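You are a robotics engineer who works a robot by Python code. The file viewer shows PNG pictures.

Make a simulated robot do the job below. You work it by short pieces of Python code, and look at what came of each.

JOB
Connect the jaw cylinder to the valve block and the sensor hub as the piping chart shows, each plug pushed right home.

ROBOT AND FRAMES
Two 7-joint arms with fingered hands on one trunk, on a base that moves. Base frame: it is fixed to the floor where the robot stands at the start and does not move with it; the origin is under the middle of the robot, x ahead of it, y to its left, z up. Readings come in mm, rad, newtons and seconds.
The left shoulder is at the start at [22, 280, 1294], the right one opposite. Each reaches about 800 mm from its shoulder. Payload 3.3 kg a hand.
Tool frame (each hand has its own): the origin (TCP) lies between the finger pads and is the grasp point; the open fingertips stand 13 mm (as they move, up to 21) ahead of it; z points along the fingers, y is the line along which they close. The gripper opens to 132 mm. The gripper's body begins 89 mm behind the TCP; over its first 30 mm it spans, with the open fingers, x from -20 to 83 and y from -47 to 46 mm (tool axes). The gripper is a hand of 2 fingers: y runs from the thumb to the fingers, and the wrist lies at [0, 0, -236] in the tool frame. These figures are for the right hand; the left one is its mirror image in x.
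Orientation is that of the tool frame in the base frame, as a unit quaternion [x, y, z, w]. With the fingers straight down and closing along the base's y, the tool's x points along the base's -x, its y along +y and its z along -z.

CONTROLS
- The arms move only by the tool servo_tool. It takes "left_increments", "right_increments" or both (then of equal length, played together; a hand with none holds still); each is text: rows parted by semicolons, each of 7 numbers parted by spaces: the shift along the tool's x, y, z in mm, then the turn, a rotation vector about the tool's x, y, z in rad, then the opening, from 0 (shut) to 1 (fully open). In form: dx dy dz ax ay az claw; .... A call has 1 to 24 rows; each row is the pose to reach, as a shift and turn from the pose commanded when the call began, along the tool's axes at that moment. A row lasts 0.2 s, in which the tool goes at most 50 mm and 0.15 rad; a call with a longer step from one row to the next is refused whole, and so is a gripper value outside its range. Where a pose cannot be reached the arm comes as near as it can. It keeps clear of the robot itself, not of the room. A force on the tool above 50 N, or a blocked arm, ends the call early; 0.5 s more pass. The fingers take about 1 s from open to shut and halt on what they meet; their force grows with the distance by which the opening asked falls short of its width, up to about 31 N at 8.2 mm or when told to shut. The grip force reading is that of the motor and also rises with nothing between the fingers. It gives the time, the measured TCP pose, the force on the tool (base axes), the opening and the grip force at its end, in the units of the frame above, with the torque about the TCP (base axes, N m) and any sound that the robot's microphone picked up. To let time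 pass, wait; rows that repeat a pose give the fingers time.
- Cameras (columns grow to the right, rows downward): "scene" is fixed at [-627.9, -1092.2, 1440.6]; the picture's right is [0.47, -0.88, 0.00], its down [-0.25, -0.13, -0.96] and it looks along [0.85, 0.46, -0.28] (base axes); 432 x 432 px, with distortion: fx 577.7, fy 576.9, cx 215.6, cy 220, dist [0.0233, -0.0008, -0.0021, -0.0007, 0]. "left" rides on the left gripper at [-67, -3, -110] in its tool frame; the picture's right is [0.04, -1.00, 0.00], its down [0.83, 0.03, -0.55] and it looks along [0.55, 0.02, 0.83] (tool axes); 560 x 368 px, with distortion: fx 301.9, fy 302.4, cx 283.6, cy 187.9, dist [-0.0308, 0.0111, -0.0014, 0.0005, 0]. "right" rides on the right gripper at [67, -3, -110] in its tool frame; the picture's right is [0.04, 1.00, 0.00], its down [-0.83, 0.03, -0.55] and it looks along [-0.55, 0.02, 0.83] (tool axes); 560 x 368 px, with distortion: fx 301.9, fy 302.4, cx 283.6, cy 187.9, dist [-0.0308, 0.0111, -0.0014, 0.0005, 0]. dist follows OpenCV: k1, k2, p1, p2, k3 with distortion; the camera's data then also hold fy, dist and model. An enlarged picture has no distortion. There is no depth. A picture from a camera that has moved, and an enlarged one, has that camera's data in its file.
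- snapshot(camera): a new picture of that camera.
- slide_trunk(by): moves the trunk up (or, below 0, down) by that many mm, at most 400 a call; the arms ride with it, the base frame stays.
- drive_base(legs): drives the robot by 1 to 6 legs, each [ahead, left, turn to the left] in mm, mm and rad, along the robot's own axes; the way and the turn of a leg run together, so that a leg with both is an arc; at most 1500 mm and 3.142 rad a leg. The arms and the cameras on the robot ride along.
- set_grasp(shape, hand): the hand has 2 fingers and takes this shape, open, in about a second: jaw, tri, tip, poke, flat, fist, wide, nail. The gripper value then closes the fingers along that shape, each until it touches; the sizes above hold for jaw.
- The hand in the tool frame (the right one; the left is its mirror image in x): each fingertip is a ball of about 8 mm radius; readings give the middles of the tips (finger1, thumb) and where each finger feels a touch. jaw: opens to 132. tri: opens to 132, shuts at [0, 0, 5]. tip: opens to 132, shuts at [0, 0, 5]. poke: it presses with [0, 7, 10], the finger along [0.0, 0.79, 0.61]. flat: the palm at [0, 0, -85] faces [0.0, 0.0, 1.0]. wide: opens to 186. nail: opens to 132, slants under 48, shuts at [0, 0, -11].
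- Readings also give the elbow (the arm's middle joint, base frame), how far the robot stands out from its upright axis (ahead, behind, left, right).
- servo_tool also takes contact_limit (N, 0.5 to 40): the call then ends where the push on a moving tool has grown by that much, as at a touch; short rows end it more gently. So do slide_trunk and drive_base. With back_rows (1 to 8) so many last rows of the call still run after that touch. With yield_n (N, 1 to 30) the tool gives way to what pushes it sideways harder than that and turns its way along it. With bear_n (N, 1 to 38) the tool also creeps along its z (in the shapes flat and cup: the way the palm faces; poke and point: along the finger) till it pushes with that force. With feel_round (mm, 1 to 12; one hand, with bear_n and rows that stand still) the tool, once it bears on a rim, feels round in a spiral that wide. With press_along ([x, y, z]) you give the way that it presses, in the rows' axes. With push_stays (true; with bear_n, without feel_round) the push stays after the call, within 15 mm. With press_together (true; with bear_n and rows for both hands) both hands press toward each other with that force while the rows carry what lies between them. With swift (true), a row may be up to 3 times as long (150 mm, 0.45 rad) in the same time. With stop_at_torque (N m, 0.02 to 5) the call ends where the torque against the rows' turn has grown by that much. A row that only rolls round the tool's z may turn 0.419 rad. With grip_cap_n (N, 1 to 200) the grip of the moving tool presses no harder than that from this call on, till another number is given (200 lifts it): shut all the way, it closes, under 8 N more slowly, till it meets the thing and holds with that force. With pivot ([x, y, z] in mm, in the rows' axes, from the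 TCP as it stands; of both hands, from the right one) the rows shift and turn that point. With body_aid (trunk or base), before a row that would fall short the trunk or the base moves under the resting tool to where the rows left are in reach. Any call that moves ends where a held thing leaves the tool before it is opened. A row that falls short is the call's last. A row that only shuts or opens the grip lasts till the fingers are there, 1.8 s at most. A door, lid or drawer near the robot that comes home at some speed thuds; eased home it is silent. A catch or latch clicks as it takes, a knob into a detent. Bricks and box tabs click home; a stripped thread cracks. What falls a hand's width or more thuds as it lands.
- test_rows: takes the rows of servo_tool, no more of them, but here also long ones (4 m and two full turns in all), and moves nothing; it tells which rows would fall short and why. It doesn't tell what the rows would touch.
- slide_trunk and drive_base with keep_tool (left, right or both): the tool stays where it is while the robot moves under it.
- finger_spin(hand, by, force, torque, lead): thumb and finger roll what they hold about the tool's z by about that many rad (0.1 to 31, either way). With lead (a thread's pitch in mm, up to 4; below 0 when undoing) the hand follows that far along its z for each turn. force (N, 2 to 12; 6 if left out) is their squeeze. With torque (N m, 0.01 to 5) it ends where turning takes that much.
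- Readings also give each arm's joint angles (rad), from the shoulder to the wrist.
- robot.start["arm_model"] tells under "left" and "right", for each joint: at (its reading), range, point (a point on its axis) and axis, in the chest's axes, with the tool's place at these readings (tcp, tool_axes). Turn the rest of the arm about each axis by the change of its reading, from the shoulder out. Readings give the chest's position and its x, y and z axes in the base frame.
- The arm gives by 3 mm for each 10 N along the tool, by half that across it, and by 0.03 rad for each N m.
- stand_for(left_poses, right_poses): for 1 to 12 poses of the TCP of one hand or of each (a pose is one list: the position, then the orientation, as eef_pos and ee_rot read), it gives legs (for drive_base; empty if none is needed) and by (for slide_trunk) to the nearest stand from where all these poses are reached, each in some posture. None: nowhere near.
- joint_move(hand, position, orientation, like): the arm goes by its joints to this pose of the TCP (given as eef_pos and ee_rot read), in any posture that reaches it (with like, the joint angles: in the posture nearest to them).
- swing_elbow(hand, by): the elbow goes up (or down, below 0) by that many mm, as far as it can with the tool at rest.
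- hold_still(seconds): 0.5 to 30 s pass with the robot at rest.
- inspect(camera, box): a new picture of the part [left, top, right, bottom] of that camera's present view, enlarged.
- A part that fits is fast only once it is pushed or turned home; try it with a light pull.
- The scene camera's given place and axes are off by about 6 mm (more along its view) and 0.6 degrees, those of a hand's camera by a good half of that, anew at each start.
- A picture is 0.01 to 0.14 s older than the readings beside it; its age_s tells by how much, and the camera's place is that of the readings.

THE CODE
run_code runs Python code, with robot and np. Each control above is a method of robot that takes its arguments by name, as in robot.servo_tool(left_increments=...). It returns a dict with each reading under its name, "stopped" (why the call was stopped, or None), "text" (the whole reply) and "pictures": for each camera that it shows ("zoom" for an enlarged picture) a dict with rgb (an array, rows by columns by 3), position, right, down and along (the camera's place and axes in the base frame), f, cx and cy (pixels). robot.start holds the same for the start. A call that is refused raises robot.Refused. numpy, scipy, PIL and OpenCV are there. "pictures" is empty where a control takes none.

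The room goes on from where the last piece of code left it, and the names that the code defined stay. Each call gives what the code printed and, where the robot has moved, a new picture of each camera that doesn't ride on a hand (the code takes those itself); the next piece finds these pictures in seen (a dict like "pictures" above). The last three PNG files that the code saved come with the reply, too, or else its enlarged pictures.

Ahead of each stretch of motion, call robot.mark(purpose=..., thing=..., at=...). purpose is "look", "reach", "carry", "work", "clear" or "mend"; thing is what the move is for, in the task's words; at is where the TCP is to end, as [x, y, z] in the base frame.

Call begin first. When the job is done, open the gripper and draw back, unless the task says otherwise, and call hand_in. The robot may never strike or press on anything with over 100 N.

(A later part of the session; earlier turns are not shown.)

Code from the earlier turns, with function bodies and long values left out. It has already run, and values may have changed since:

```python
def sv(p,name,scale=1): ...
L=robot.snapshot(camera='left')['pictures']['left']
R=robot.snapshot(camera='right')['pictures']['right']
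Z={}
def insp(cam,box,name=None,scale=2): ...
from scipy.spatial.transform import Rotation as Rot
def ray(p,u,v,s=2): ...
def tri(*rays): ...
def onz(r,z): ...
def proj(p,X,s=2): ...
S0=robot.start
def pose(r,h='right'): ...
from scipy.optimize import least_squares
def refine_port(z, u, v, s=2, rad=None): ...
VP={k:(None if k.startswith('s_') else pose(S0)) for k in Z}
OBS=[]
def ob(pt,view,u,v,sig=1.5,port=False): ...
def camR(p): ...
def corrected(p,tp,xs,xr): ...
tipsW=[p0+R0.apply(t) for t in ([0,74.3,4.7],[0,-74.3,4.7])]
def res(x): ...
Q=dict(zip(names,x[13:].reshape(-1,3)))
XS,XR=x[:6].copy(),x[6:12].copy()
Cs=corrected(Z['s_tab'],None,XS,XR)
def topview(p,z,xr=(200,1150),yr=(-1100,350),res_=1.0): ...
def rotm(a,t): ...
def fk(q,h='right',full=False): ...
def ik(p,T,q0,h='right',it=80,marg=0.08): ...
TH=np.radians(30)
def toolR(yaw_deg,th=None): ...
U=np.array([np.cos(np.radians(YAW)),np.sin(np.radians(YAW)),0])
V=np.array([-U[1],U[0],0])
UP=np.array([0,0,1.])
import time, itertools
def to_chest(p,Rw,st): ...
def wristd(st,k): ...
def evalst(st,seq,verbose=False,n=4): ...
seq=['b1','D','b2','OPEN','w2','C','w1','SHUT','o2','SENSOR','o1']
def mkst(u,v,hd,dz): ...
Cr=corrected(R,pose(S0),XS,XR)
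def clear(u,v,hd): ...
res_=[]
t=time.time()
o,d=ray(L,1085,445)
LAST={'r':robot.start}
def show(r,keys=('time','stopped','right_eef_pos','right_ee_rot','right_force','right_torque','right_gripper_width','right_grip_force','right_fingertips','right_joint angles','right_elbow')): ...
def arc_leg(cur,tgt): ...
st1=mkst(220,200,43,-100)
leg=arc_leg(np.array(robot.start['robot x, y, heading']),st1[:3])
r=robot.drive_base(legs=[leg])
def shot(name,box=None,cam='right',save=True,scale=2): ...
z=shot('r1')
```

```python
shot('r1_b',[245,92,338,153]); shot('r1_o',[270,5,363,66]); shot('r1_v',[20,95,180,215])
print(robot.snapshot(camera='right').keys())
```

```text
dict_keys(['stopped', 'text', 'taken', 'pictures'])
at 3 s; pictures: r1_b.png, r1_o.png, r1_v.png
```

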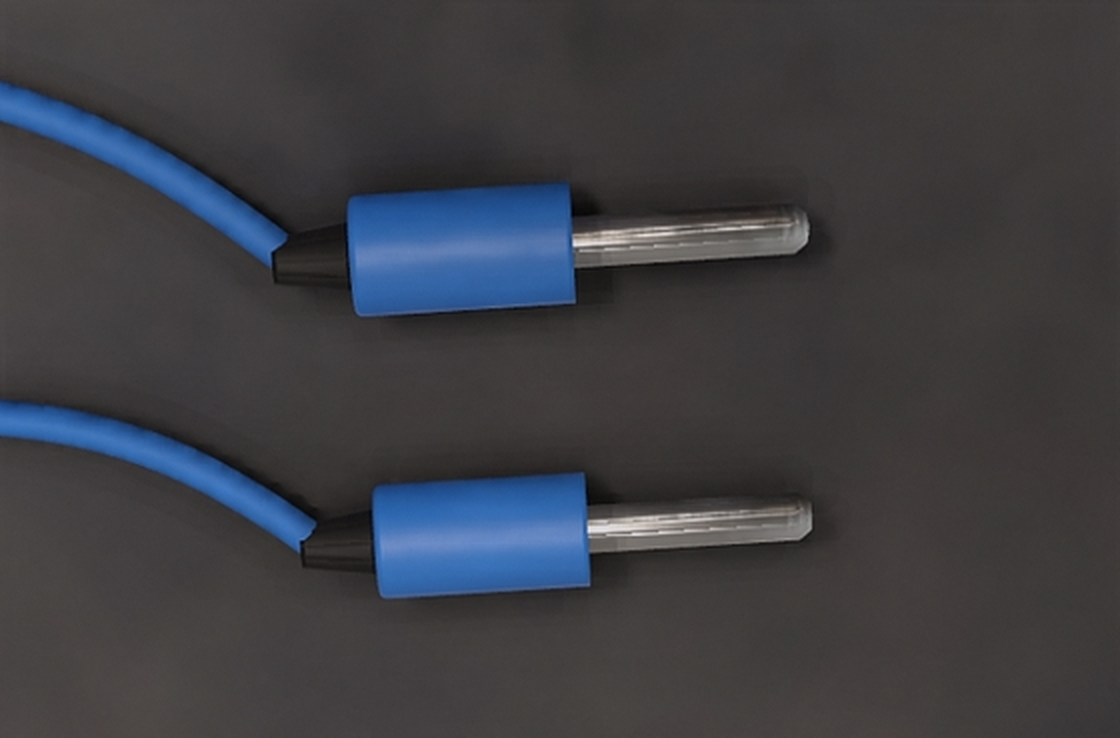

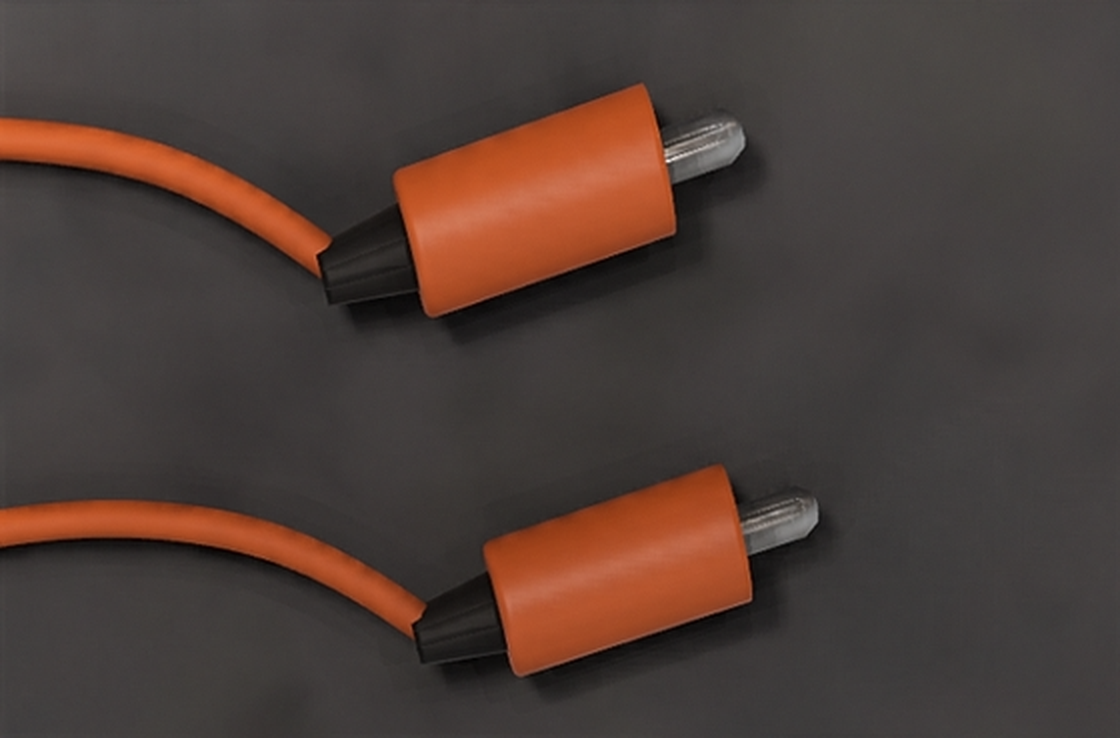

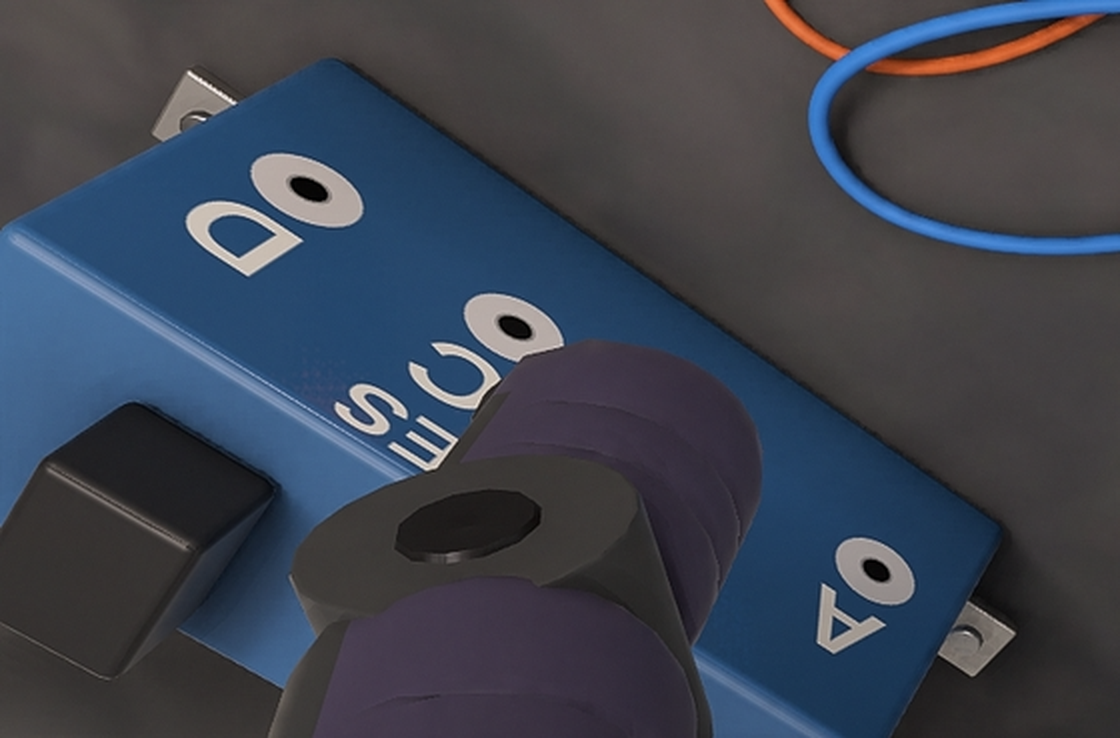

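```python
for k,u,v in [('b1tip',809,227),('b2tip',812,517),('b1back',274,266),('b2back',302,552)]: ob(k,'r1_b',u,v,3)
for k,u,v in [('o1tip',746,135),('o2tip',819,509),('o1back',323,279),('o2back',418,641)]: ob(k,'r1_o',u,v,3)
for k,u,v in [('D',308,188),('C',515,327),('A',876,571)]: ob(k,'r1_v',u,v,0.7,True)
GROUPS=(['A','B','C','D'],['OPEN','SHUT','SENSOR'],['W','X','Y','Zp'])
EXTRA=[]
def gid(view): 
    return None if VP[view] is None else tuple(np.round(Z[view]['position'],1))
def BA(verbose=True):
    global XS,XR,Q,ZP,GN
    names=sorted(set(o[0] for o in OBS)); views=sorted(set(o[1] for o in OBS)|{'s_hand','r_thumb','r_fing'})
    gs=sorted(set(gid(v) for v in views if gid(v) is not None)); n=len(names)
    def cams(x):
        xs,xr=x[:6],x[6:12]; gn=dict(zip(gs,x[13+3*n:].reshape(-1,6)))
        return {k:corrected(Z[k],VP[k],xs,xr+(gn[gid(k)] if VP[k] is not None else 0)) for k in views},gn
    def res(x,det=False):
        xs,xr=x[:6],x[6:12]; Q_=dict(zip(names,x[13:13+3*n].reshape(-1,3))); zp=x[12]
        C,gn=cams(x)
        r=list(xs[:3]/6)+list(xs[3:]/0.008)+list(xr[:3]/3.5)+list(xr[3:]/0.005)
        for g in gn.values(): r+=list(g[:3]/0.5)+list(g[3:]/0.001)
        for pt,view,u,v,sig in OBS:
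            e=(proj(C[view],Q_[pt])-[u,v])/sig; r+=list(e)
            if det and np.abs(e).max()>2: print('  out',pt,view,e*sig)
        for k in names:
            if k.endswith('tip') or k.endswith('back'): r.append((Q_[k][2]-zp)/0.4)
        for grp in GROUPS:
            for a,b in zip(grp,grp[1:]): r.append((Q_[a][2]-Q_[b][2])/0.05)
            for a,b,c in zip(grp,grp[1:],grp[2:]): r+=list((Q_[a]-2*Q_[b]+Q_[c])[:2]/0.05)
        r+=[(Q_['D'][2]-Q_['OPEN'][2])/0.2,(Q_['D'][2]-Q_['W'][2])/0.2]
        r+=list((Q_['vcorner_top']-Q_['vcorner_bot'])[:2]/1.5)
        r+=list((proj(C['s_hand'],tipsW[0])-[134,612])/6)+list((proj(C['s_hand'],tipsW[1])-[700,686])/6)
        r+=list((proj(C['r_thumb'],tipsW[1])-[618,475])/30)+list((proj(C['r_fing'],tipsW[0])-[557,510])/30)
        for f in EXTRA: r+=list(f(xs,xr,Q_,zp))
        return np.array(r)
    for k in names:
        if k not in Q: Q[k]=tri(*[ray(corrected(Z[o[1]],VP[o[1]],XS,XR),o[2],o[3]) for o in OBS if o[0]==k])[0]
    x0=np.r_[XS,XR,830,np.array([Q[k] for k in names]).ravel(),np.zeros(6*len(gs))]
    sol=least_squares(res,x0,x_scale='jac'); x=sol.x
    XS,XR,ZP=x[:6].copy(),x[6:12].copy(),x[12]; Q.update(dict(zip(names,x[13:13+3*n].reshape(-1,3)))); GN=cams(x)[1]
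    sd=np.sqrt(np.diag(np.linalg.inv(sol.jac.T@sol.jac)))
    print('cost',round(sol.cost,1),'XS',XS[:3],XS[3:]*57.3,'XR',XR[:3],XR[3:]*57.3,'sd',sd[6:9],'zp',round(ZP,2),round(sd[12],2)); res(x,True)
    if verbose:
        for k in names: print(k,Q[k],end='; ')
        print()
        for a,b in [('A','D'),('OPEN','SENSOR'),('W','Zp')]:
            d=Q[a]-Q[b]; print(a,b,round(np.linalg.norm(d),2),round(np.degrees(np.arctan2(d[1],d[0]))-90,2))
        print({g:GN[g].round(4) for g in GN})
BA()
for a in ['w1','w2','o1','o2','b1','b2']:
    d=Q[a+'tip']-Q[a+'back']; print(a,np.linalg.norm(d).round(1),np.degrees(np.arctan2(d[1],d[0])).round(1))
def cam(view): return corrected(Z[view],VP[view],XS,XR+(GN.get(gid(view),0) if VP[view] is not None else 0))
c=cam('r1_b'); f=lambda u,v:onz(ray(c,u,v),ZP)
print('boot',np.linalg.norm(f(274,266)-f(349,258)),'body',np.linalg.norm(f(349,258)-f(573,243)),'pin',np.linalg.norm(f(573,243)-f(809,227)))
dd=np.linalg.norm(f(460,250)-c['position']); print('dia',120*dd/2/c['f'],'pin dia',50*dd/2/c['f'])
c=cam('r1_o'); print('boot',np.linalg.norm(f(418,641)-f(499,612)),'body',np.linalg.norm(f(499,612)-f(738,532)),'pin',np.linalg.norm(f(738,532)-f(819,509)))
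dd=np.linalg.norm(f(620,570)-c['position']); print('dia',134*dd/2/c['f']*0.96)
```

```text
cost 9.7 XS [-2.62 -3.36  2.78] [-0.26  0.2  -0.37] XR [ 1.25 -1.46  6.76] [-0.21 -0.23 -0.11] sd [0.93 0.8  0.93] zp 829.33 1.19
A [ 940.19 -123.21  871.66]; B [ 921.95 -169.67  871.65]; C [ 903.71 -216.13  871.65]; D [ 885.47 -262.6   871.65]; OPEN [ 810.77 -453.08  871.66]; SENSOR [ 766.99 -564.64  871.66]; SHUT [ 788.88 -508.86  871.66]; W [ 692.37 -755.18  871.66]; X [ 674.12 -801.65  871.66]; Y [ 655.87 -848.13  871.66]; Zp [ 637.62 -894.6   871.66]; b1back [764.7    7.75 829.31]; b1tip [732.93  67.27 829.44]; b2back [799.48  26.07 829.27]; b2tip [767.82  85.57 829.37]; o1back [640.93  -2.02 829.21]; o1tip [610.17  33.55 829.42]; o2back [670.07  23.89 829.21]; o2tip [639.16  59.18 829.39]; vbolt [ 909.84 -311.61  828.9 ]; vcorner_bot [ 881.13 -284.39  822.41]; vcorner_top [ 881.3  -284.15  928.76]; w1back [ 491.49 -305.71  829.35]; w1tip [ 501.84 -239.22  829.34]; w2back [ 530.1  -312.46  829.43]; w2tip [ 540.69 -246.15  829.23]; 
A D 149.75 -21.43
OPEN SENSOR 119.83 -21.42
W Zp 149.79 -21.44
{(np.float64(260.3), np.float64(-249.2), np.float64(1280.0)): array([-0.04, -0.04,  0.1 , -0.  , -0.  , -0.  ]), (np.float64(608.3), np.float64(-35.6), np.float64(1280.7)): array([0.06, 0.01, 0.04, 0.  , 0.  , 0.  ])}
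w1 67.3 81.2
w2 67.2 80.9
o1 47.0 130.9
o2 46.9 131.2
b1 67.5 118.1
b2 67.4 118.0
boot 9.577859332747233 body 28.387259621317554 pin 29.77581827161124
dia 15.636276826627881 pin dia 6.515115344428284
boot 9.72197023836946 body 28.093687560682906 pin 9.30116312102085
dia 16.267685298592124
at 3 s; pictures: none, as the robot has not moved
```

```python
def dvec(yaw): a=np.radians(yaw); return np.array([np.cos(a),np.sin(a),0.])
def cur(): return pose(LAST['r'])
def mkrows(poses,base=None):
    pb,Rb=base if base is not None else cur(); out=[]
    for p,Rw,g in poses:
        out.append(' '.join(f'{v:.4f}' for v in np.r_[Rb.inv().apply(p-pb),(Rb.inv()*Rw).as_rotvec(),g]))
    return '; '.join(out)
def bez(c,s):
    c=[np.array(a,float) for a in c]
    while len(c)>1: c=[a+(b-a)*s for a,b in zip(c,c[1:])]
    return c[0]
def smooth(s): s=np.clip(s,0,1); return s*s*(3-2*s)
def plan(ctrl,Rfun,gfun,vmax=42,wmax=0.135,ramp=2.5,nmin=3):
    # ctrl: Bezier control points; Rfun(s), gfun(s): orientation and opening along the way
    S=np.linspace(0,1,201); Ps=np.array([bez(ctrl,s) for s in S]); Rs=[Rfun(s) for s in S]
    c=np.r_[0,np.cumsum([max(np.linalg.norm(Ps[i+1]-Ps[i])/vmax,(Rs[i].inv()*Rs[i+1]).magnitude()/wmax,1e-6) for i in range(200)])]
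    n=max(nmin,int(np.ceil(c[-1])))
    while True:
        w=np.array([min(1,(i+.7)/ramp,(n-i-.5)/ramp) for i in range(n)])
        if w.sum()>=c[-1]: break
        n+=1
    ss=np.interp(np.cumsum(w)/w.sum()*c[-1],c,S)
    return [(bez(ctrl,s),Rfun(s),gfun(s)) for s in ss]
def yawtilt(Rw):
    y=Rw.apply([0,1,0]); yaw=np.degrees(np.arctan2(y[1],y[0]))-90
    if yaw<-150: yaw+=360
    z=Rw.apply([0,0,1]); return yaw,np.arctan2(z@dvec(yaw),-z[2])
def turnfun(R_a,yaw_b,th_b,s0=0.,s1=1.):
    ya,ta=yawtilt(R_a); E=toolR(ya,ta).inv()*R_a
    def f(s):
        k=np.clip((s-s0)/(s1-s0),0,1)
        return toolR(ya+(yaw_b-ya)*k,ta+(th_b-ta)*k)*Rot.from_rotvec(E.as_rotvec()*(1-k))
    return f
def test(poses):
    t=robot.test_rows(right_increments=mkrows(poses)); print(len(poses),'rows:',t['text']); return t
def go(poses,**kw):
    r=robot.servo_tool(right_increments=mkrows(poses),**kw); show(r); return r
def plug(a):
    d=Q[a+'tip']-Q[a+'back']; d[2]=0; d/=np.linalg.norm(d)
    return Q[a+'back']+d*22.6,np.degrees(np.arctan2(d[1],d[0]))
gp,gy=plug('b1'); Rg=toolR(gy); pre=gp-Rg.apply([0,0,5+50])
robot.mark(purpose='reach',thing='blue hose plug',at=list(pre.round()))
r=robot.slide_trunk(by=-100); show(r); print(r['chest position'])
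pa,Ra=cur()
W=plan([pa,pre-Rg.apply([0,0,70]),pre],turnfun(Ra,gy,TH,0,0.9),lambda s:1+(24/132-1)*smooth(s/0.7))
t=test(W)
```

```text
time: 4.6 | stopped: None | eef_pos: [669.2, -9.6, 1069.0] | ee_rot: [-0.187, 0.982, 0.001, 0.0] | force: [-0.1, 0.1, 0.7] | torque: [0.02, 0.02, -0.01] | gripper_width: 131.8 | grip_force: 0.1 | fingertips: [[-0.4, 73.8, 4.7], [-0.3, -73.9, 4.3]] | joint angles: [2.372, 0.625, -1.834, 2.07, -1.459, 0.639, 1.398] | elbow: [630.0, -219.4, 1363.6]
[285.4, 105.2, 1193.9]
16 rows: every row is in reach
right fingertips at the last pose, as now bent (base frame): [[701.0, -30.0, 873.0], [831.0, 40.0, 873.0]]
at 5 s; pictures: scene
```

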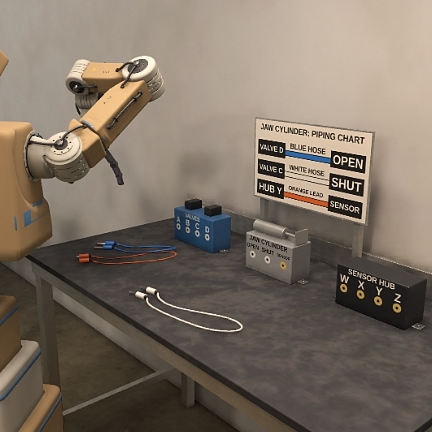

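```python
r=go(W); print(W[-1][0],W[-1][1].as_quat().round(4))
z=shot('r2'); print(VP['r2'][1].inv().apply(z['position']-VP['r2'][0]))
c=cam('r2'); print([ (k,proj(c,Q[k],1).round()) for k in ['b1tip','b1back','b2tip','b2back']])
shot('r2_z',[190,60,400,200])
```

```text
time: 8.9 | stopped: None | eef_pos: [766.4, 2.3, 877.7] | ee_rot: [0.829, -0.497, -0.222, -0.132] | force: [0.5, 0.2, -0.6] | torque: [-0.02, -0.03, 0.02] | gripper_width: 22.8 | grip_force: 0.1 | fingertips: [[-0.3, 19.2, 5.4], [-0.3, -21.6, 5.1]] | joint angles: [1.831, 0.817, -2.192, 1.524, -0.791, 0.6, -0.857] | elbow: [673.0, -255.9, 1225.7]
   > right joints allow a turn about the tool's z of: [4.189, -2.269]
[767.01   3.43 876.94] [ 0.83 -0.5  -0.22 -0.13]
[  67.71   -3.85 -111.9 ]
[('b1tip', array([282., 171.])), ('b1back', array([287., 105.])), ('b2tip', array([226., 169.])), ('b2back', array([209., 101.]))]
at 9 s; pictures: scene, r2.png, r2_z.png
```

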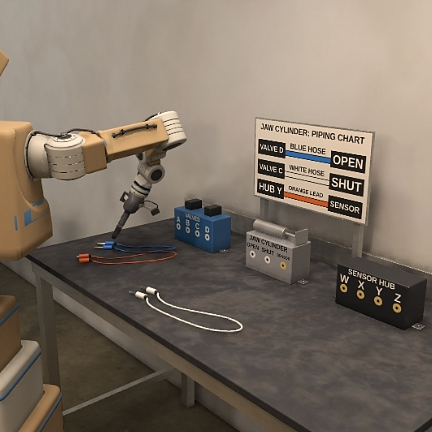

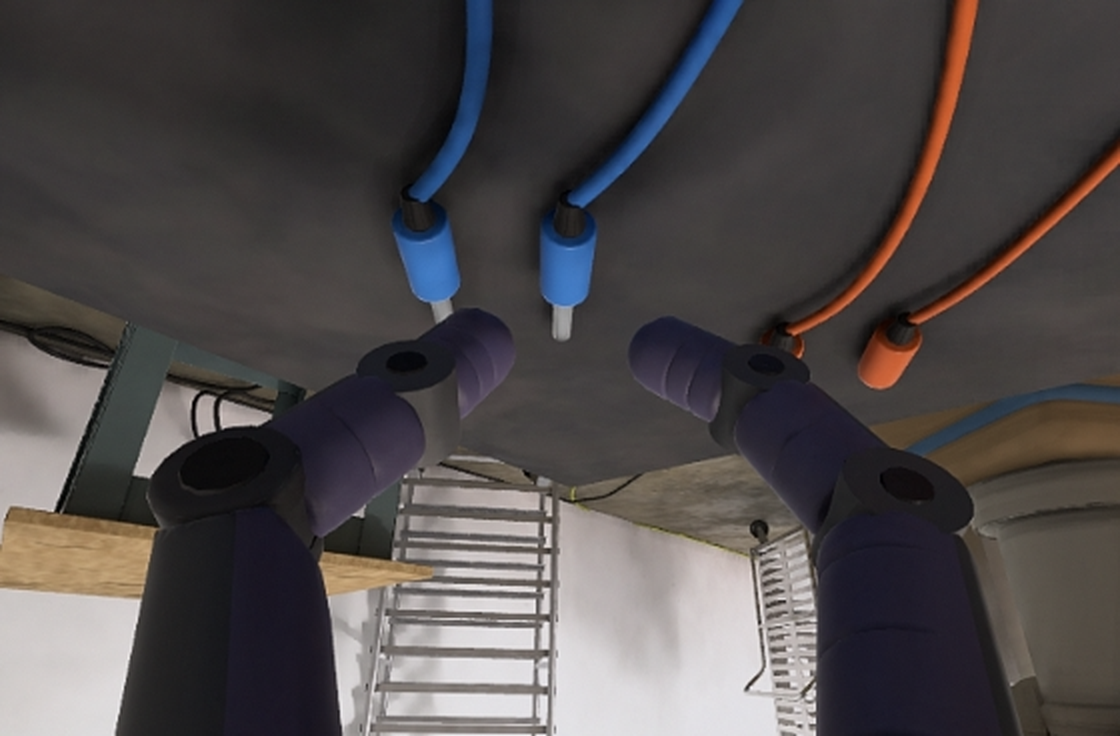

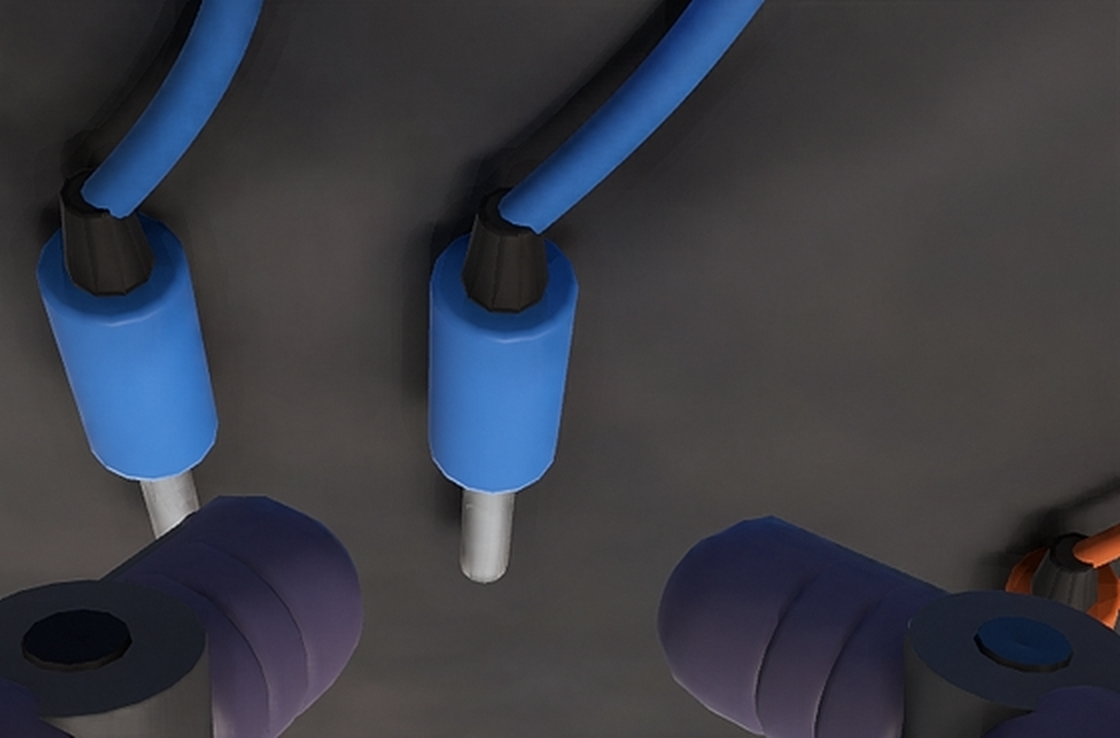

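```python
def fitball(z,sil,rad=8.0):
    D_=np.array([ray(z,u,v)[1] for u,v in sil]); n=np.linalg.lstsq(D_,np.ones(len(D_)),rcond=None)[0]
    ca=1/np.linalg.norm(n); a=n*ca; sa=np.sqrt(1-ca*ca)
    return a,sa,np.arccos(D_@a)-np.arccos(ca)
c=cam('r2_z'); pt,Rt=VP['r2_z']
for nm,sil,tip in [('thumb',[(262,496),(305,510),(340,545),(360,592),(357,632),(333,682)],r['right_fingertips'][1]),('finger',[(770,517),(715,535),(680,568),(659,620),(667,665),(700,705)],r['right_fingertips'][0])]:
    a,sa,e=fitball(c,sil); X=pt+Rt.apply(tip); dist=np.linalg.norm(X-c['position'])
    print(nm,'radius',sa*dist,'ball in tool',Rt.inv().apply(c['position']+a*dist-pt),tip,e*dist)
for k,u,v in [('b1back',511,210),('b1tip',485,570),('b2back',94,193)]:
    print(k,Rt.inv().apply(onz(ray(c,u,v),ZP)-pt),onz(ray(c,u,v),ZP),Q[k])
shot('s_2',[85,195,157,267],'scene')
```

```text
thumb radius 9.213400835995133 ball in tool [  0.71 -22.76   5.55] [-0.3, -21.6, 5.1] [-0.03  0.07 -0.06  0.06 -0.07  0.03]
finger radius 8.736206582620666 ball in tool [ 0.66 20.    5.82] [-0.3, 19.2, 5.4] [ 0.14 -0.15 -0.15  0.16  0.12 -0.13]
b1back [22.63 -1.9  42.78] [767.18   4.68 829.33] [764.7    7.75 829.31]
b1tip [-35.81  -2.31  76.41] [735.74  64.33 829.33] [732.93  67.27 829.44]
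b2back [ 22.6  -40.83  42.72] [801.51  23.03 829.33] [799.48  26.07 829.27]
at 9 s; pictures: s_2.png
```

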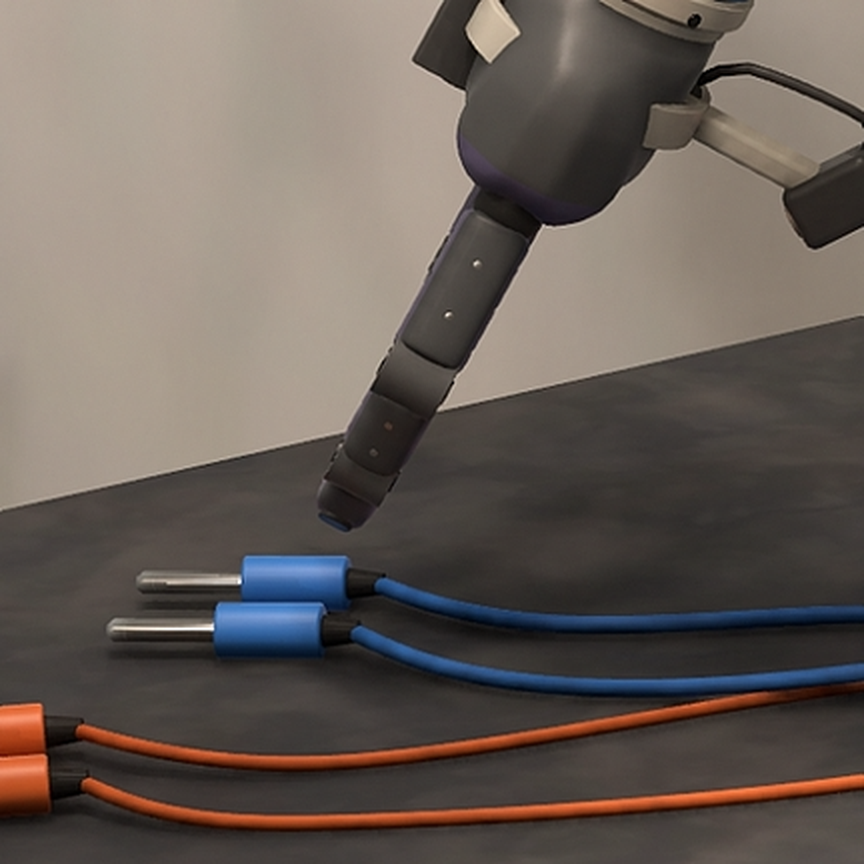

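```python
for k,u,v,s in [('b1back',511,210,4),('b1tip',485,570,5),('b2back',94,193,4)]: ob(k,'r2_z',u,v,s)
for k,u,v in [('b1tip',106,629),('b2tip',136,580),('b1back',357,630),('b2back',383,582)]: ob(k,'s_2',u,v,3)
BA(False)
c=cam('r2_z')
for k,u,v in [('b1back',511,210),('b1tip',485,570),('b2back',94,193)]:
    print(k,onz(ray(c,u,v),ZP),Q[k])
print({g:GN[g].round(4) for g in GN})
cs=cam('s_2'); print([proj(cs,pt+Rt.apply(t)) for t in r['right_fingertips']])
print([proj(c,pt+Rt.apply(t)) for t in r['right_fingertips']])
zc=Z['r2_z']
for v in ['r_w','r1','r2']: print(VP[v][1].inv().apply(Z[v]['position']-VP[v][0]), (VP[v][1].inv()*Rot.from_matrix(camR(Z[v]))).as_rotvec().round(4)*1000)
```

```text
cost 11.4 XS [-4.75 -3.54  3.13] [-0.27  0.21 -0.44] XR [ 0.37 -1.8   7.07] [-0.21 -0.24 -0.05] sd [0.69 0.62 0.9 ] zp 828.31 0.92
b1back [766.29   7.19 828.31] [766.17   7.5  828.22]
b1tip [734.46  67.68 828.31] [734.49  67.22 828.41]
b2back [801.09  25.74 828.31] [801.06  25.85 828.24]
{(np.float64(260.3), np.float64(-249.2), np.float64(1280.0)): array([ 0.26,  0.12,  0.11, -0.  ,  0.  , -0.  ]), (np.float64(608.3), np.float64(-35.6), np.float64(1280.7)): array([-0.02, -0.11,  0.1 ,  0.  , -0.  ,  0.  ]), (np.float64(823.9), np.float64(-96.8), np.float64(940.9)): array([-0.24, -0.04, -0.06,  0.  , -0.  , -0.  ])}
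[array([344.36, 495.42]), array([369.82, 447.24])]
[array([764.39, 626.97]), array([265.82, 611.66])]
[  66.11   -2.47 -111.8 ] [-465.3 -448.  1485.4]
[  66.83   -2.71 -111.2 ] [-465.1 -447.9 1484.2]
[  67.71   -3.85 -111.9 ] [-464.6 -447.2 1481.7]
at 9 s; pictures: none, as the robot has not moved
```

```python
gp,gy=plug('b1'); Rg=toolR(gy); print(gp,gy)
tgt=gp-Rg.apply([0,-2.0,5.2])
pa,Ra=cur()
robot.mark(purpose='reach',thing='blue hose plug',at=list(tgt.round()))
g0=24/132
W=plan([pa,tgt+UP*25-dvec(gy)*8,tgt+UP*6],turnfun(Ra,gy,TH),lambda s:g0,vmax=18,ramp=1.8)
r=go(W)
shot('r3_z',[190,90,400,230])
pa,Ra=cur(); print('err',Ra.inv().apply(tgt+UP*6-pa), yawtilt(Ra))
```

```text
[755.58  27.47 828.22] 117.95263234023611
time: 10.2 | stopped: None | eef_pos: [756.7, 24.7, 838.4] | ee_rot: [0.829, -0.496, -0.222, -0.131] | force: [0.3, -0.8, 0.3] | torque: [0.0, -0.02, 0.0] | gripper_width: 22.9 | grip_force: 0.0 | fingertips: [[0.2, 19.7, 5.3], [-0.3, -21.6, 5.1]] | joint angles: [1.709, 0.757, -2.164, 1.499, -0.714, 0.524, -0.826] | elbow: [681.3, -236.8, 1203.7]
   > right joints allow a turn about the tool's z of: [4.189, -2.269]
err [-0.49  1.69 -0.09] (np.float64(118.2611620721699), np.float64(0.5214990167445293))
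at 10 s; pictures: scene, r3_z.png
```

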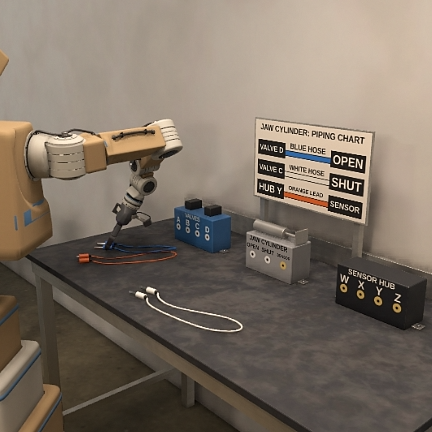

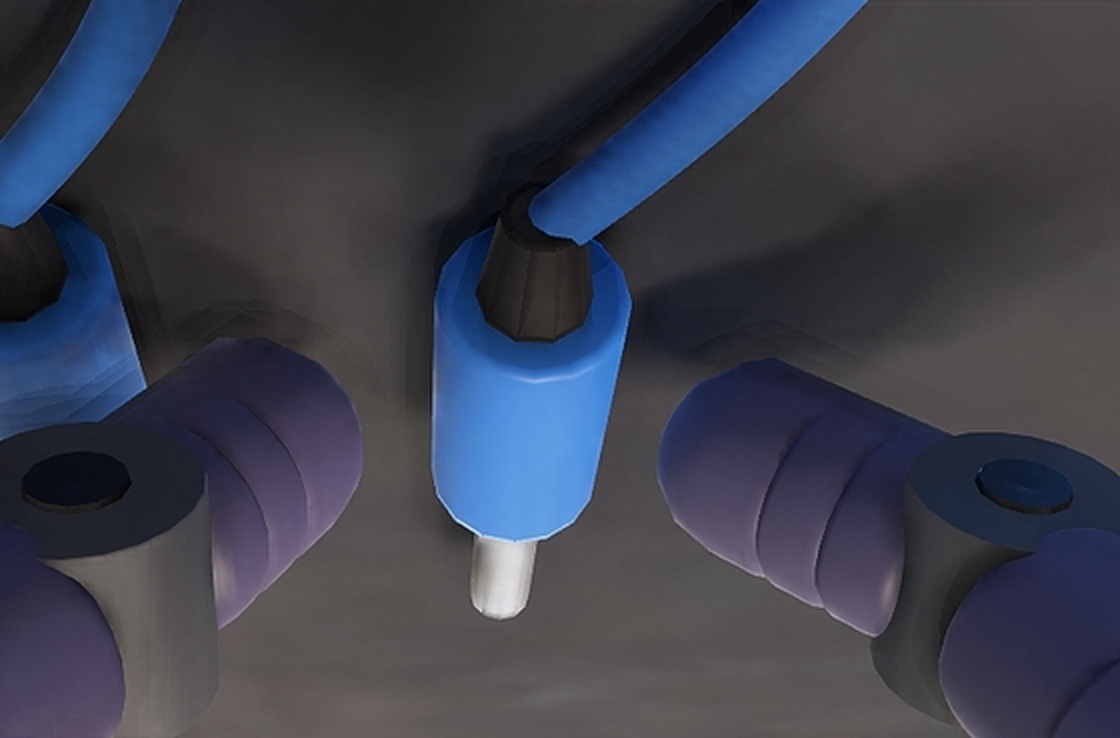

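```python
def rel(dps,g,**kw):
    # world shifts from the commanded pose, orientation kept
    Ra=cur()[1]; gs=g if hasattr(g,'__len__') else [g]*len(dps)
    rows='; '.join(' '.join(f'{v:.4f}' for v in np.r_[Ra.inv().apply(np.array(d,float)),0,0,0,gg]) for d,gg in zip(dps,gs))
    r=robot.servo_tool(right_increments=rows,**kw); show(r); return r
sy=Ra.apply([0,0.7,0])
r=rel([sy-UP*3,sy-UP*5,sy-UP*6.5,sy-UP*8,sy-UP*9],g0,contact_limit=3)
shot('r4_z',[190,90,400,230])
print(VP['r4_z'][1].inv().apply(Z['r4_z']['position']-VP['r4_z'][0]))
shot('s_4',[85,205,157,277],'scene')
```

```text
time: 11.4 | stopped: stopped in row 3 (right hand): the force on the tool changed by as much as was asked; the commanded pose now lies on the row's line, as far along as the tool got | eef_pos: [755.4, 25.2, 835.3] | ee_rot: [0.829, -0.496, -0.222, -0.132] | force: [-0.6, -0.1, 1.7] | torque: [0.01, -0.02, 0.0] | gripper_width: 23.4 | grip_force: 0.0 | fingertips: [[0.2, 19.7, 5.3], [0.1, -20.1, 5.4]] | joint angles: [1.7, 0.761, -2.162, 1.503, -0.709, 0.515, -0.827] | elbow: [683.5, -237.2, 1202.2]
   > right_touch: [-, [4.4, -22.9, 14.0]]
   > right joints allow a turn about the tool's z of: [4.189, -2.269]
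   > stopped in row 3 (right hand): the force on the tool changed by as much as was asked; the commanded pose now lies on the row's line, as far along as the tool got
[  66.91   -3.46 -110.31]
at 11 s; pictures: scene, r4_z.png, s_4.png
```

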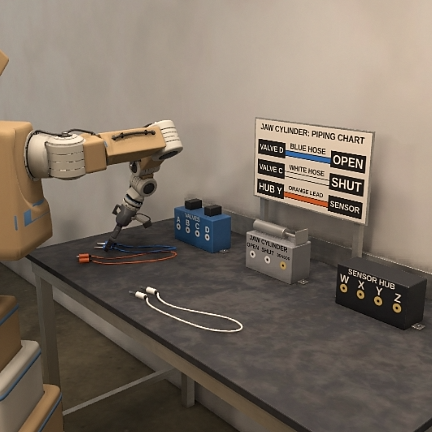

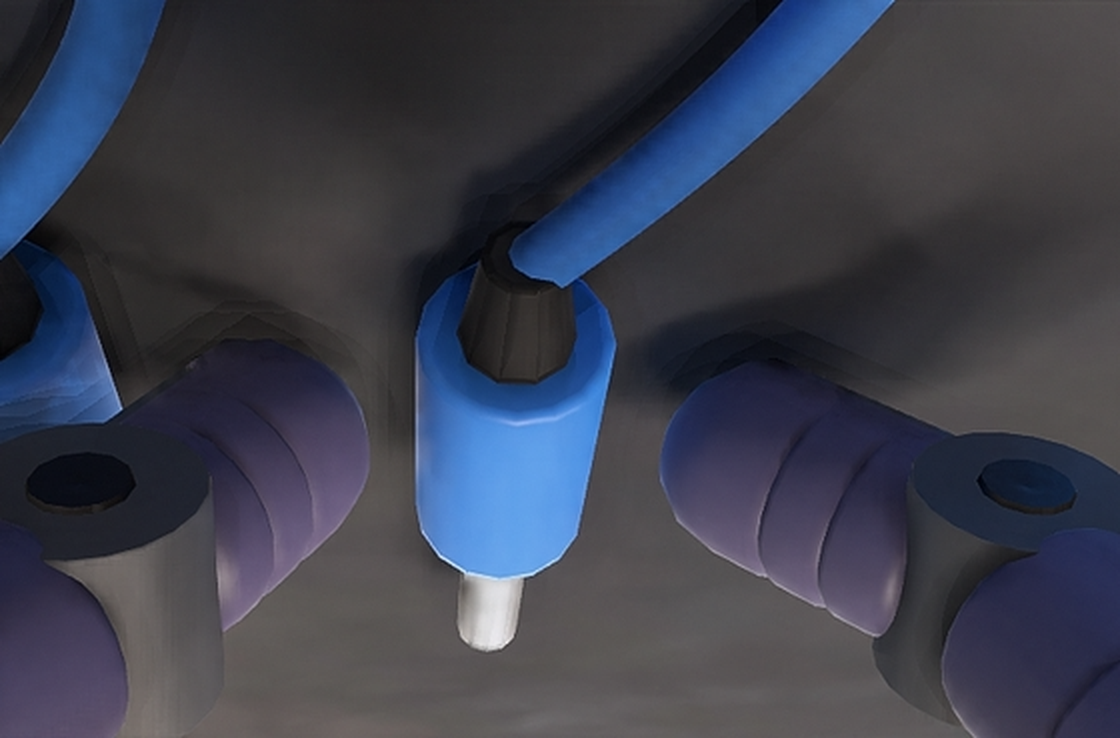

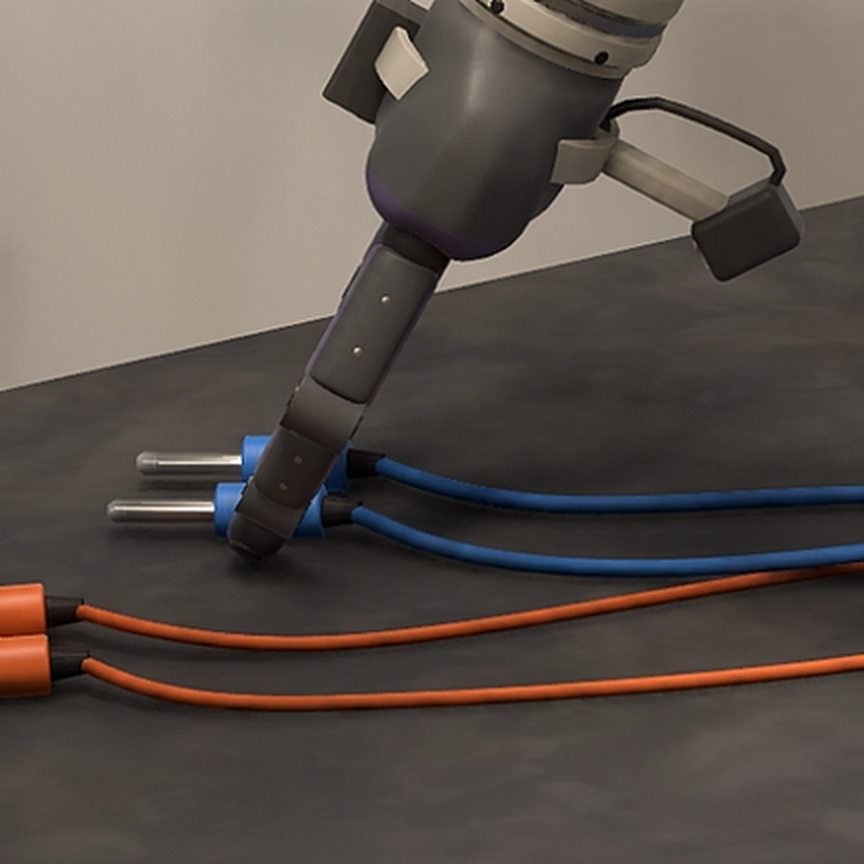

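```python
ZTOUCH=835.0
r=rel([np.zeros(3)],0.0)
shot('r5_z',[190,90,400,230]); shot('s_5',[85,205,157,277],'scene')
```

```text
time: 12.5 | stopped: None | eef_pos: [755.4, 25.4, 835.2] | ee_rot: [0.829, -0.496, -0.222, -0.131] | force: [0.3, 1.1, 1.5] | torque: [0.01, -0.04, 0.0] | gripper_width: 10.2 | grip_force: 18.1 | fingertips: [[-0.3, 11.5, 5.9], [0.2, -11.9, 3.5]] | joint angles: [1.7, 0.759, -2.162, 1.501, -0.709, 0.517, -0.827] | elbow: [684.0, -239.2, 1199.8]
   > right_mean force: [0.28, 0.28, 1.7]
   > right_touch: [[0.6, 8.0, 5.3], [1.0, -7.2, 4.6]]
   > right joints allow a turn about the tool's z of: [4.189, -2.269]
at 13 s; pictures: scene, r5_z.png, s_5.png
```

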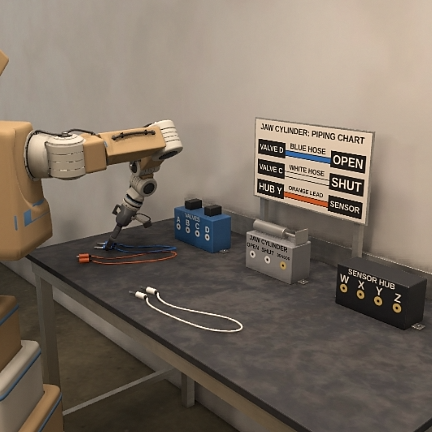

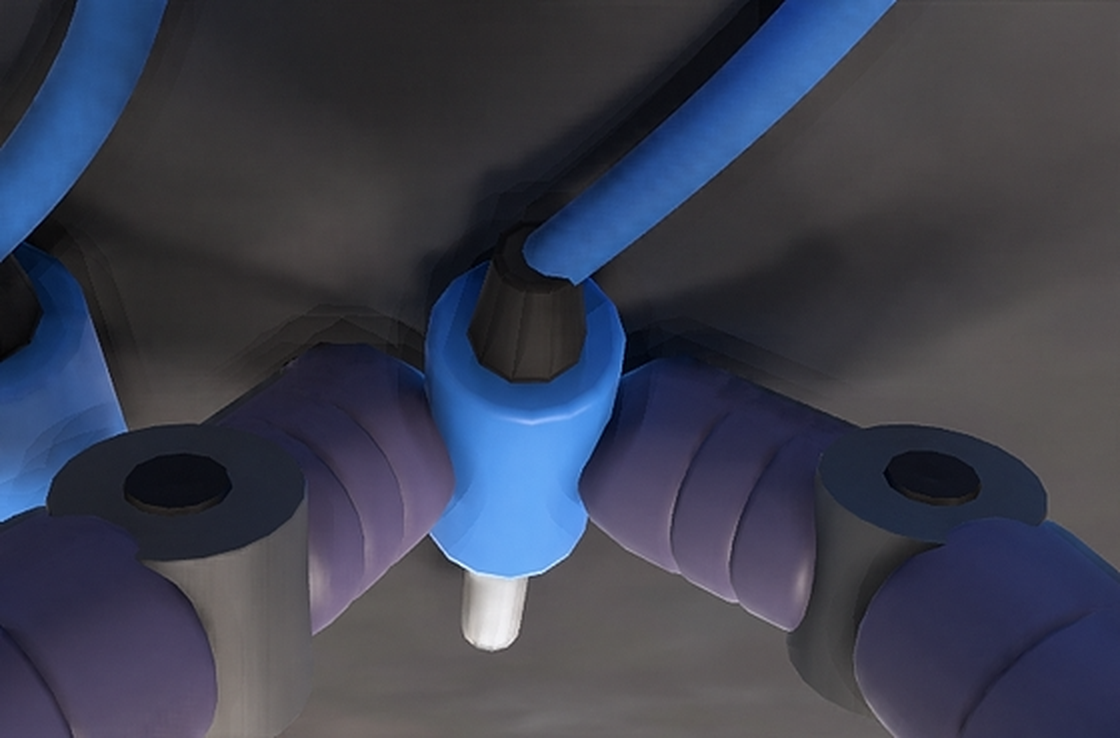

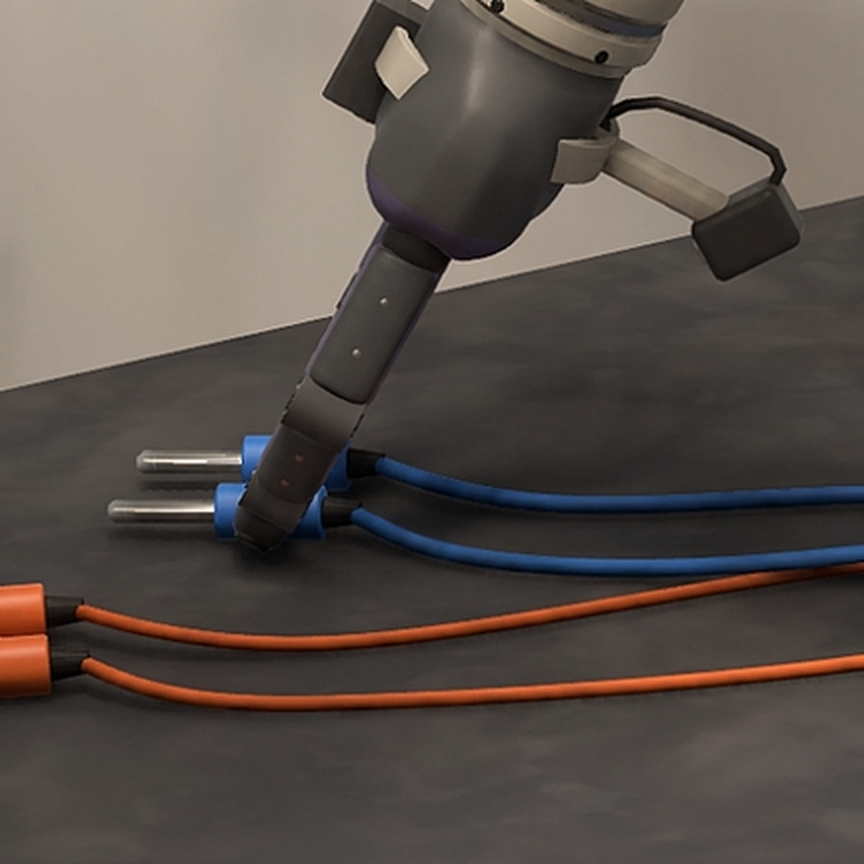

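```python
CAMNOM=np.array([66.9,-3.1,-111.2])
def tcp_est(view):
    pt,Rt=VP[view]; return Z[view]['position']-Rt.apply(CAMNOM),Rt
def ray_tool(view,u,v):
    c=corrected(Z[view],VP[view],XS,XR); pt,Rt=tcp_est(view); o,d=ray(c,u,v); return Rt.inv().apply(o-pt),Rt.inv().apply(d)
def sync(view):
    # mean of the two pose readings
    p1,Rt=tcp_est(view); return (p1+VP[view][0])/2,Rt
c=cam('r5_z'); pt,Rt=tcp_est('r5_z'); print(pt)
hb=Rt.inv().apply(onz(ray(c,527,255),828.6)-pt); ht=Rt.inv().apply(onz(ray(c,493,638),828.6)-pt)
print(hb,ht,np.linalg.norm(ht-hb),(ht-hb)/np.linalg.norm(ht-hb))
print(Rt.inv().apply(Q['b1back']-pt),Rt.inv().apply(Q['b1tip']-pt))
HANDPTS=np.array([[83,15,-89],[83,-20,-89],[83,15,-125],[83,-20,-125],[0,58,-48],[0,-58,-48],[-22,46,-89],[-22,-46,-89],[-45,0,-140],[-50,0,-236],[-39,0,28],[0,20,12],[0,-20,12]],float)
def check(W):
    mx=-1e9; lo=1e9
    for p,Rw,g in W:
        X=p+Rw.apply(HANDPTS); m=X[:,2]<985
        if m.any(): mx=max(mx,(X[m]@U).max())
        lo=min(lo,X[:4,2].min())
    print('nearest to the faces',round(Q['D']@U-mx,1),'camera over table',round(lo-821,1))
YAW=-21.43; U=dvec(YAW); V=dvec(YAW+90)
def carry_plan(port,ht,gap=25,lift=55,g=0.0,yaw=YAW,th=TH,s0=0.12,s1=0.9):
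    Re=toolR(yaw,th); end=Q[port]-U*gap-Re.apply(ht); pa,Ra=cur()
    c1=pa+UP*lift*1.5; c2=end-U*70+UP*35
    return plan([pa,c1,c2,end],turnfun(Ra,yaw,th,s0,s1),lambda s:g)
W=carry_plan('D',ht); check(W); t=test(W)
for p,Rw,g in W: print(round(p@U),round(p@V),round(p[2]),round(yawtilt(Rw)[0]),end=' | ')
```

```text
[755.51  25.83 834.22]
[23.25 -1.11 -6.88] [-35.63  -1.19  26.95] 67.90563688272593 [-0.87 -0.    0.5 ]
[21.36 -0.74 -5.36] [-37.35  -1.1   28.15]
nearest to the faces 21.6 camera over table 61.3
22 rows: every row is in reach
right fingertips at the last pose, as now bent (base frame): [[828.0, -228.0, 871.0], [818.0, -250.0, 872.0]]
695 298 847 118 | 698 289 863 116 | 701 282 870 109 | 705 273 877 101 | 710 263 882 94 | 715 252 887 86 | 721 240 891 78 | 727 227 894 71 | 734 214 897 63 | 741 200 899 56 | 749 186 900 48 | 757 172 901 41 | 766 159 901 33 | 774 146 900 25 | 783 133 899 18 | 792 121 897 10 | 801 111 895 3 | 811 101 893 -5 | 820 94 890 -12 | 829 87 886 -20 | 845 81 880 -21 | 853 80 876 -21 |
at 13 s; pictures: scene
```

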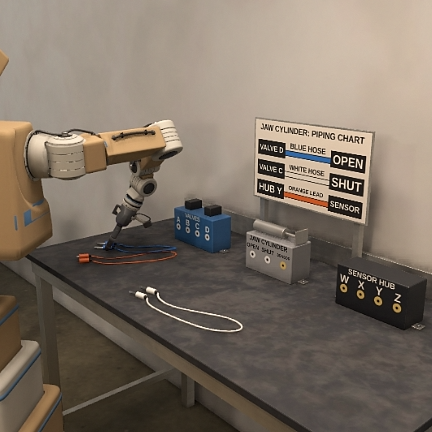

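```python
robot.mark(purpose='carry',thing='blue hose plug to valve port D',at=list(W[-1][0].round()))
r=go(W); print(W[-1][0])
shot('r6'); shot('r6_z',[190,90,400,230]); shot('s_6',[165,200,237,272],'scene')
print(tcp_est('r6')[0],yawtilt(cur()[1]))
```

```text
time: 17.4 | stopped: stopped in row 22 (right hand): the held thing left the tool; the commanded pose is now the measured one | eef_pos: [811.6, -229.9, 880.0] | ee_rot: [0.177, 0.95, -0.046, 0.254] | force: [0.0, -0.2, 0.2] | torque: [-0.01, -0.01, 0.01] | gripper_width: 0.4 | grip_force: 11.0 | fingertips: [[0.3, 6.5, 7.0], [-0.5, -7.5, 4.7]] | joint angles: [1.829, 1.269, -2.044, 2.091, -1.297, -0.586, 1.532] | elbow: [606.6, -362.3, 1209.4]
   > right joints allow a turn about the tool's z of: [1.396, -4.538]
   > stopped in row 22 (right hand): the held thing left the tool; the commanded pose is now the measured one
[ 822.89 -236.96  876.15]
[ 814.13 -231.44  879.38] (np.float64(-21.069701641839913), np.float64(0.5220485697069043))
at 17 s; pictures: scene, r6.png, r6_z.png, s_6.png
```

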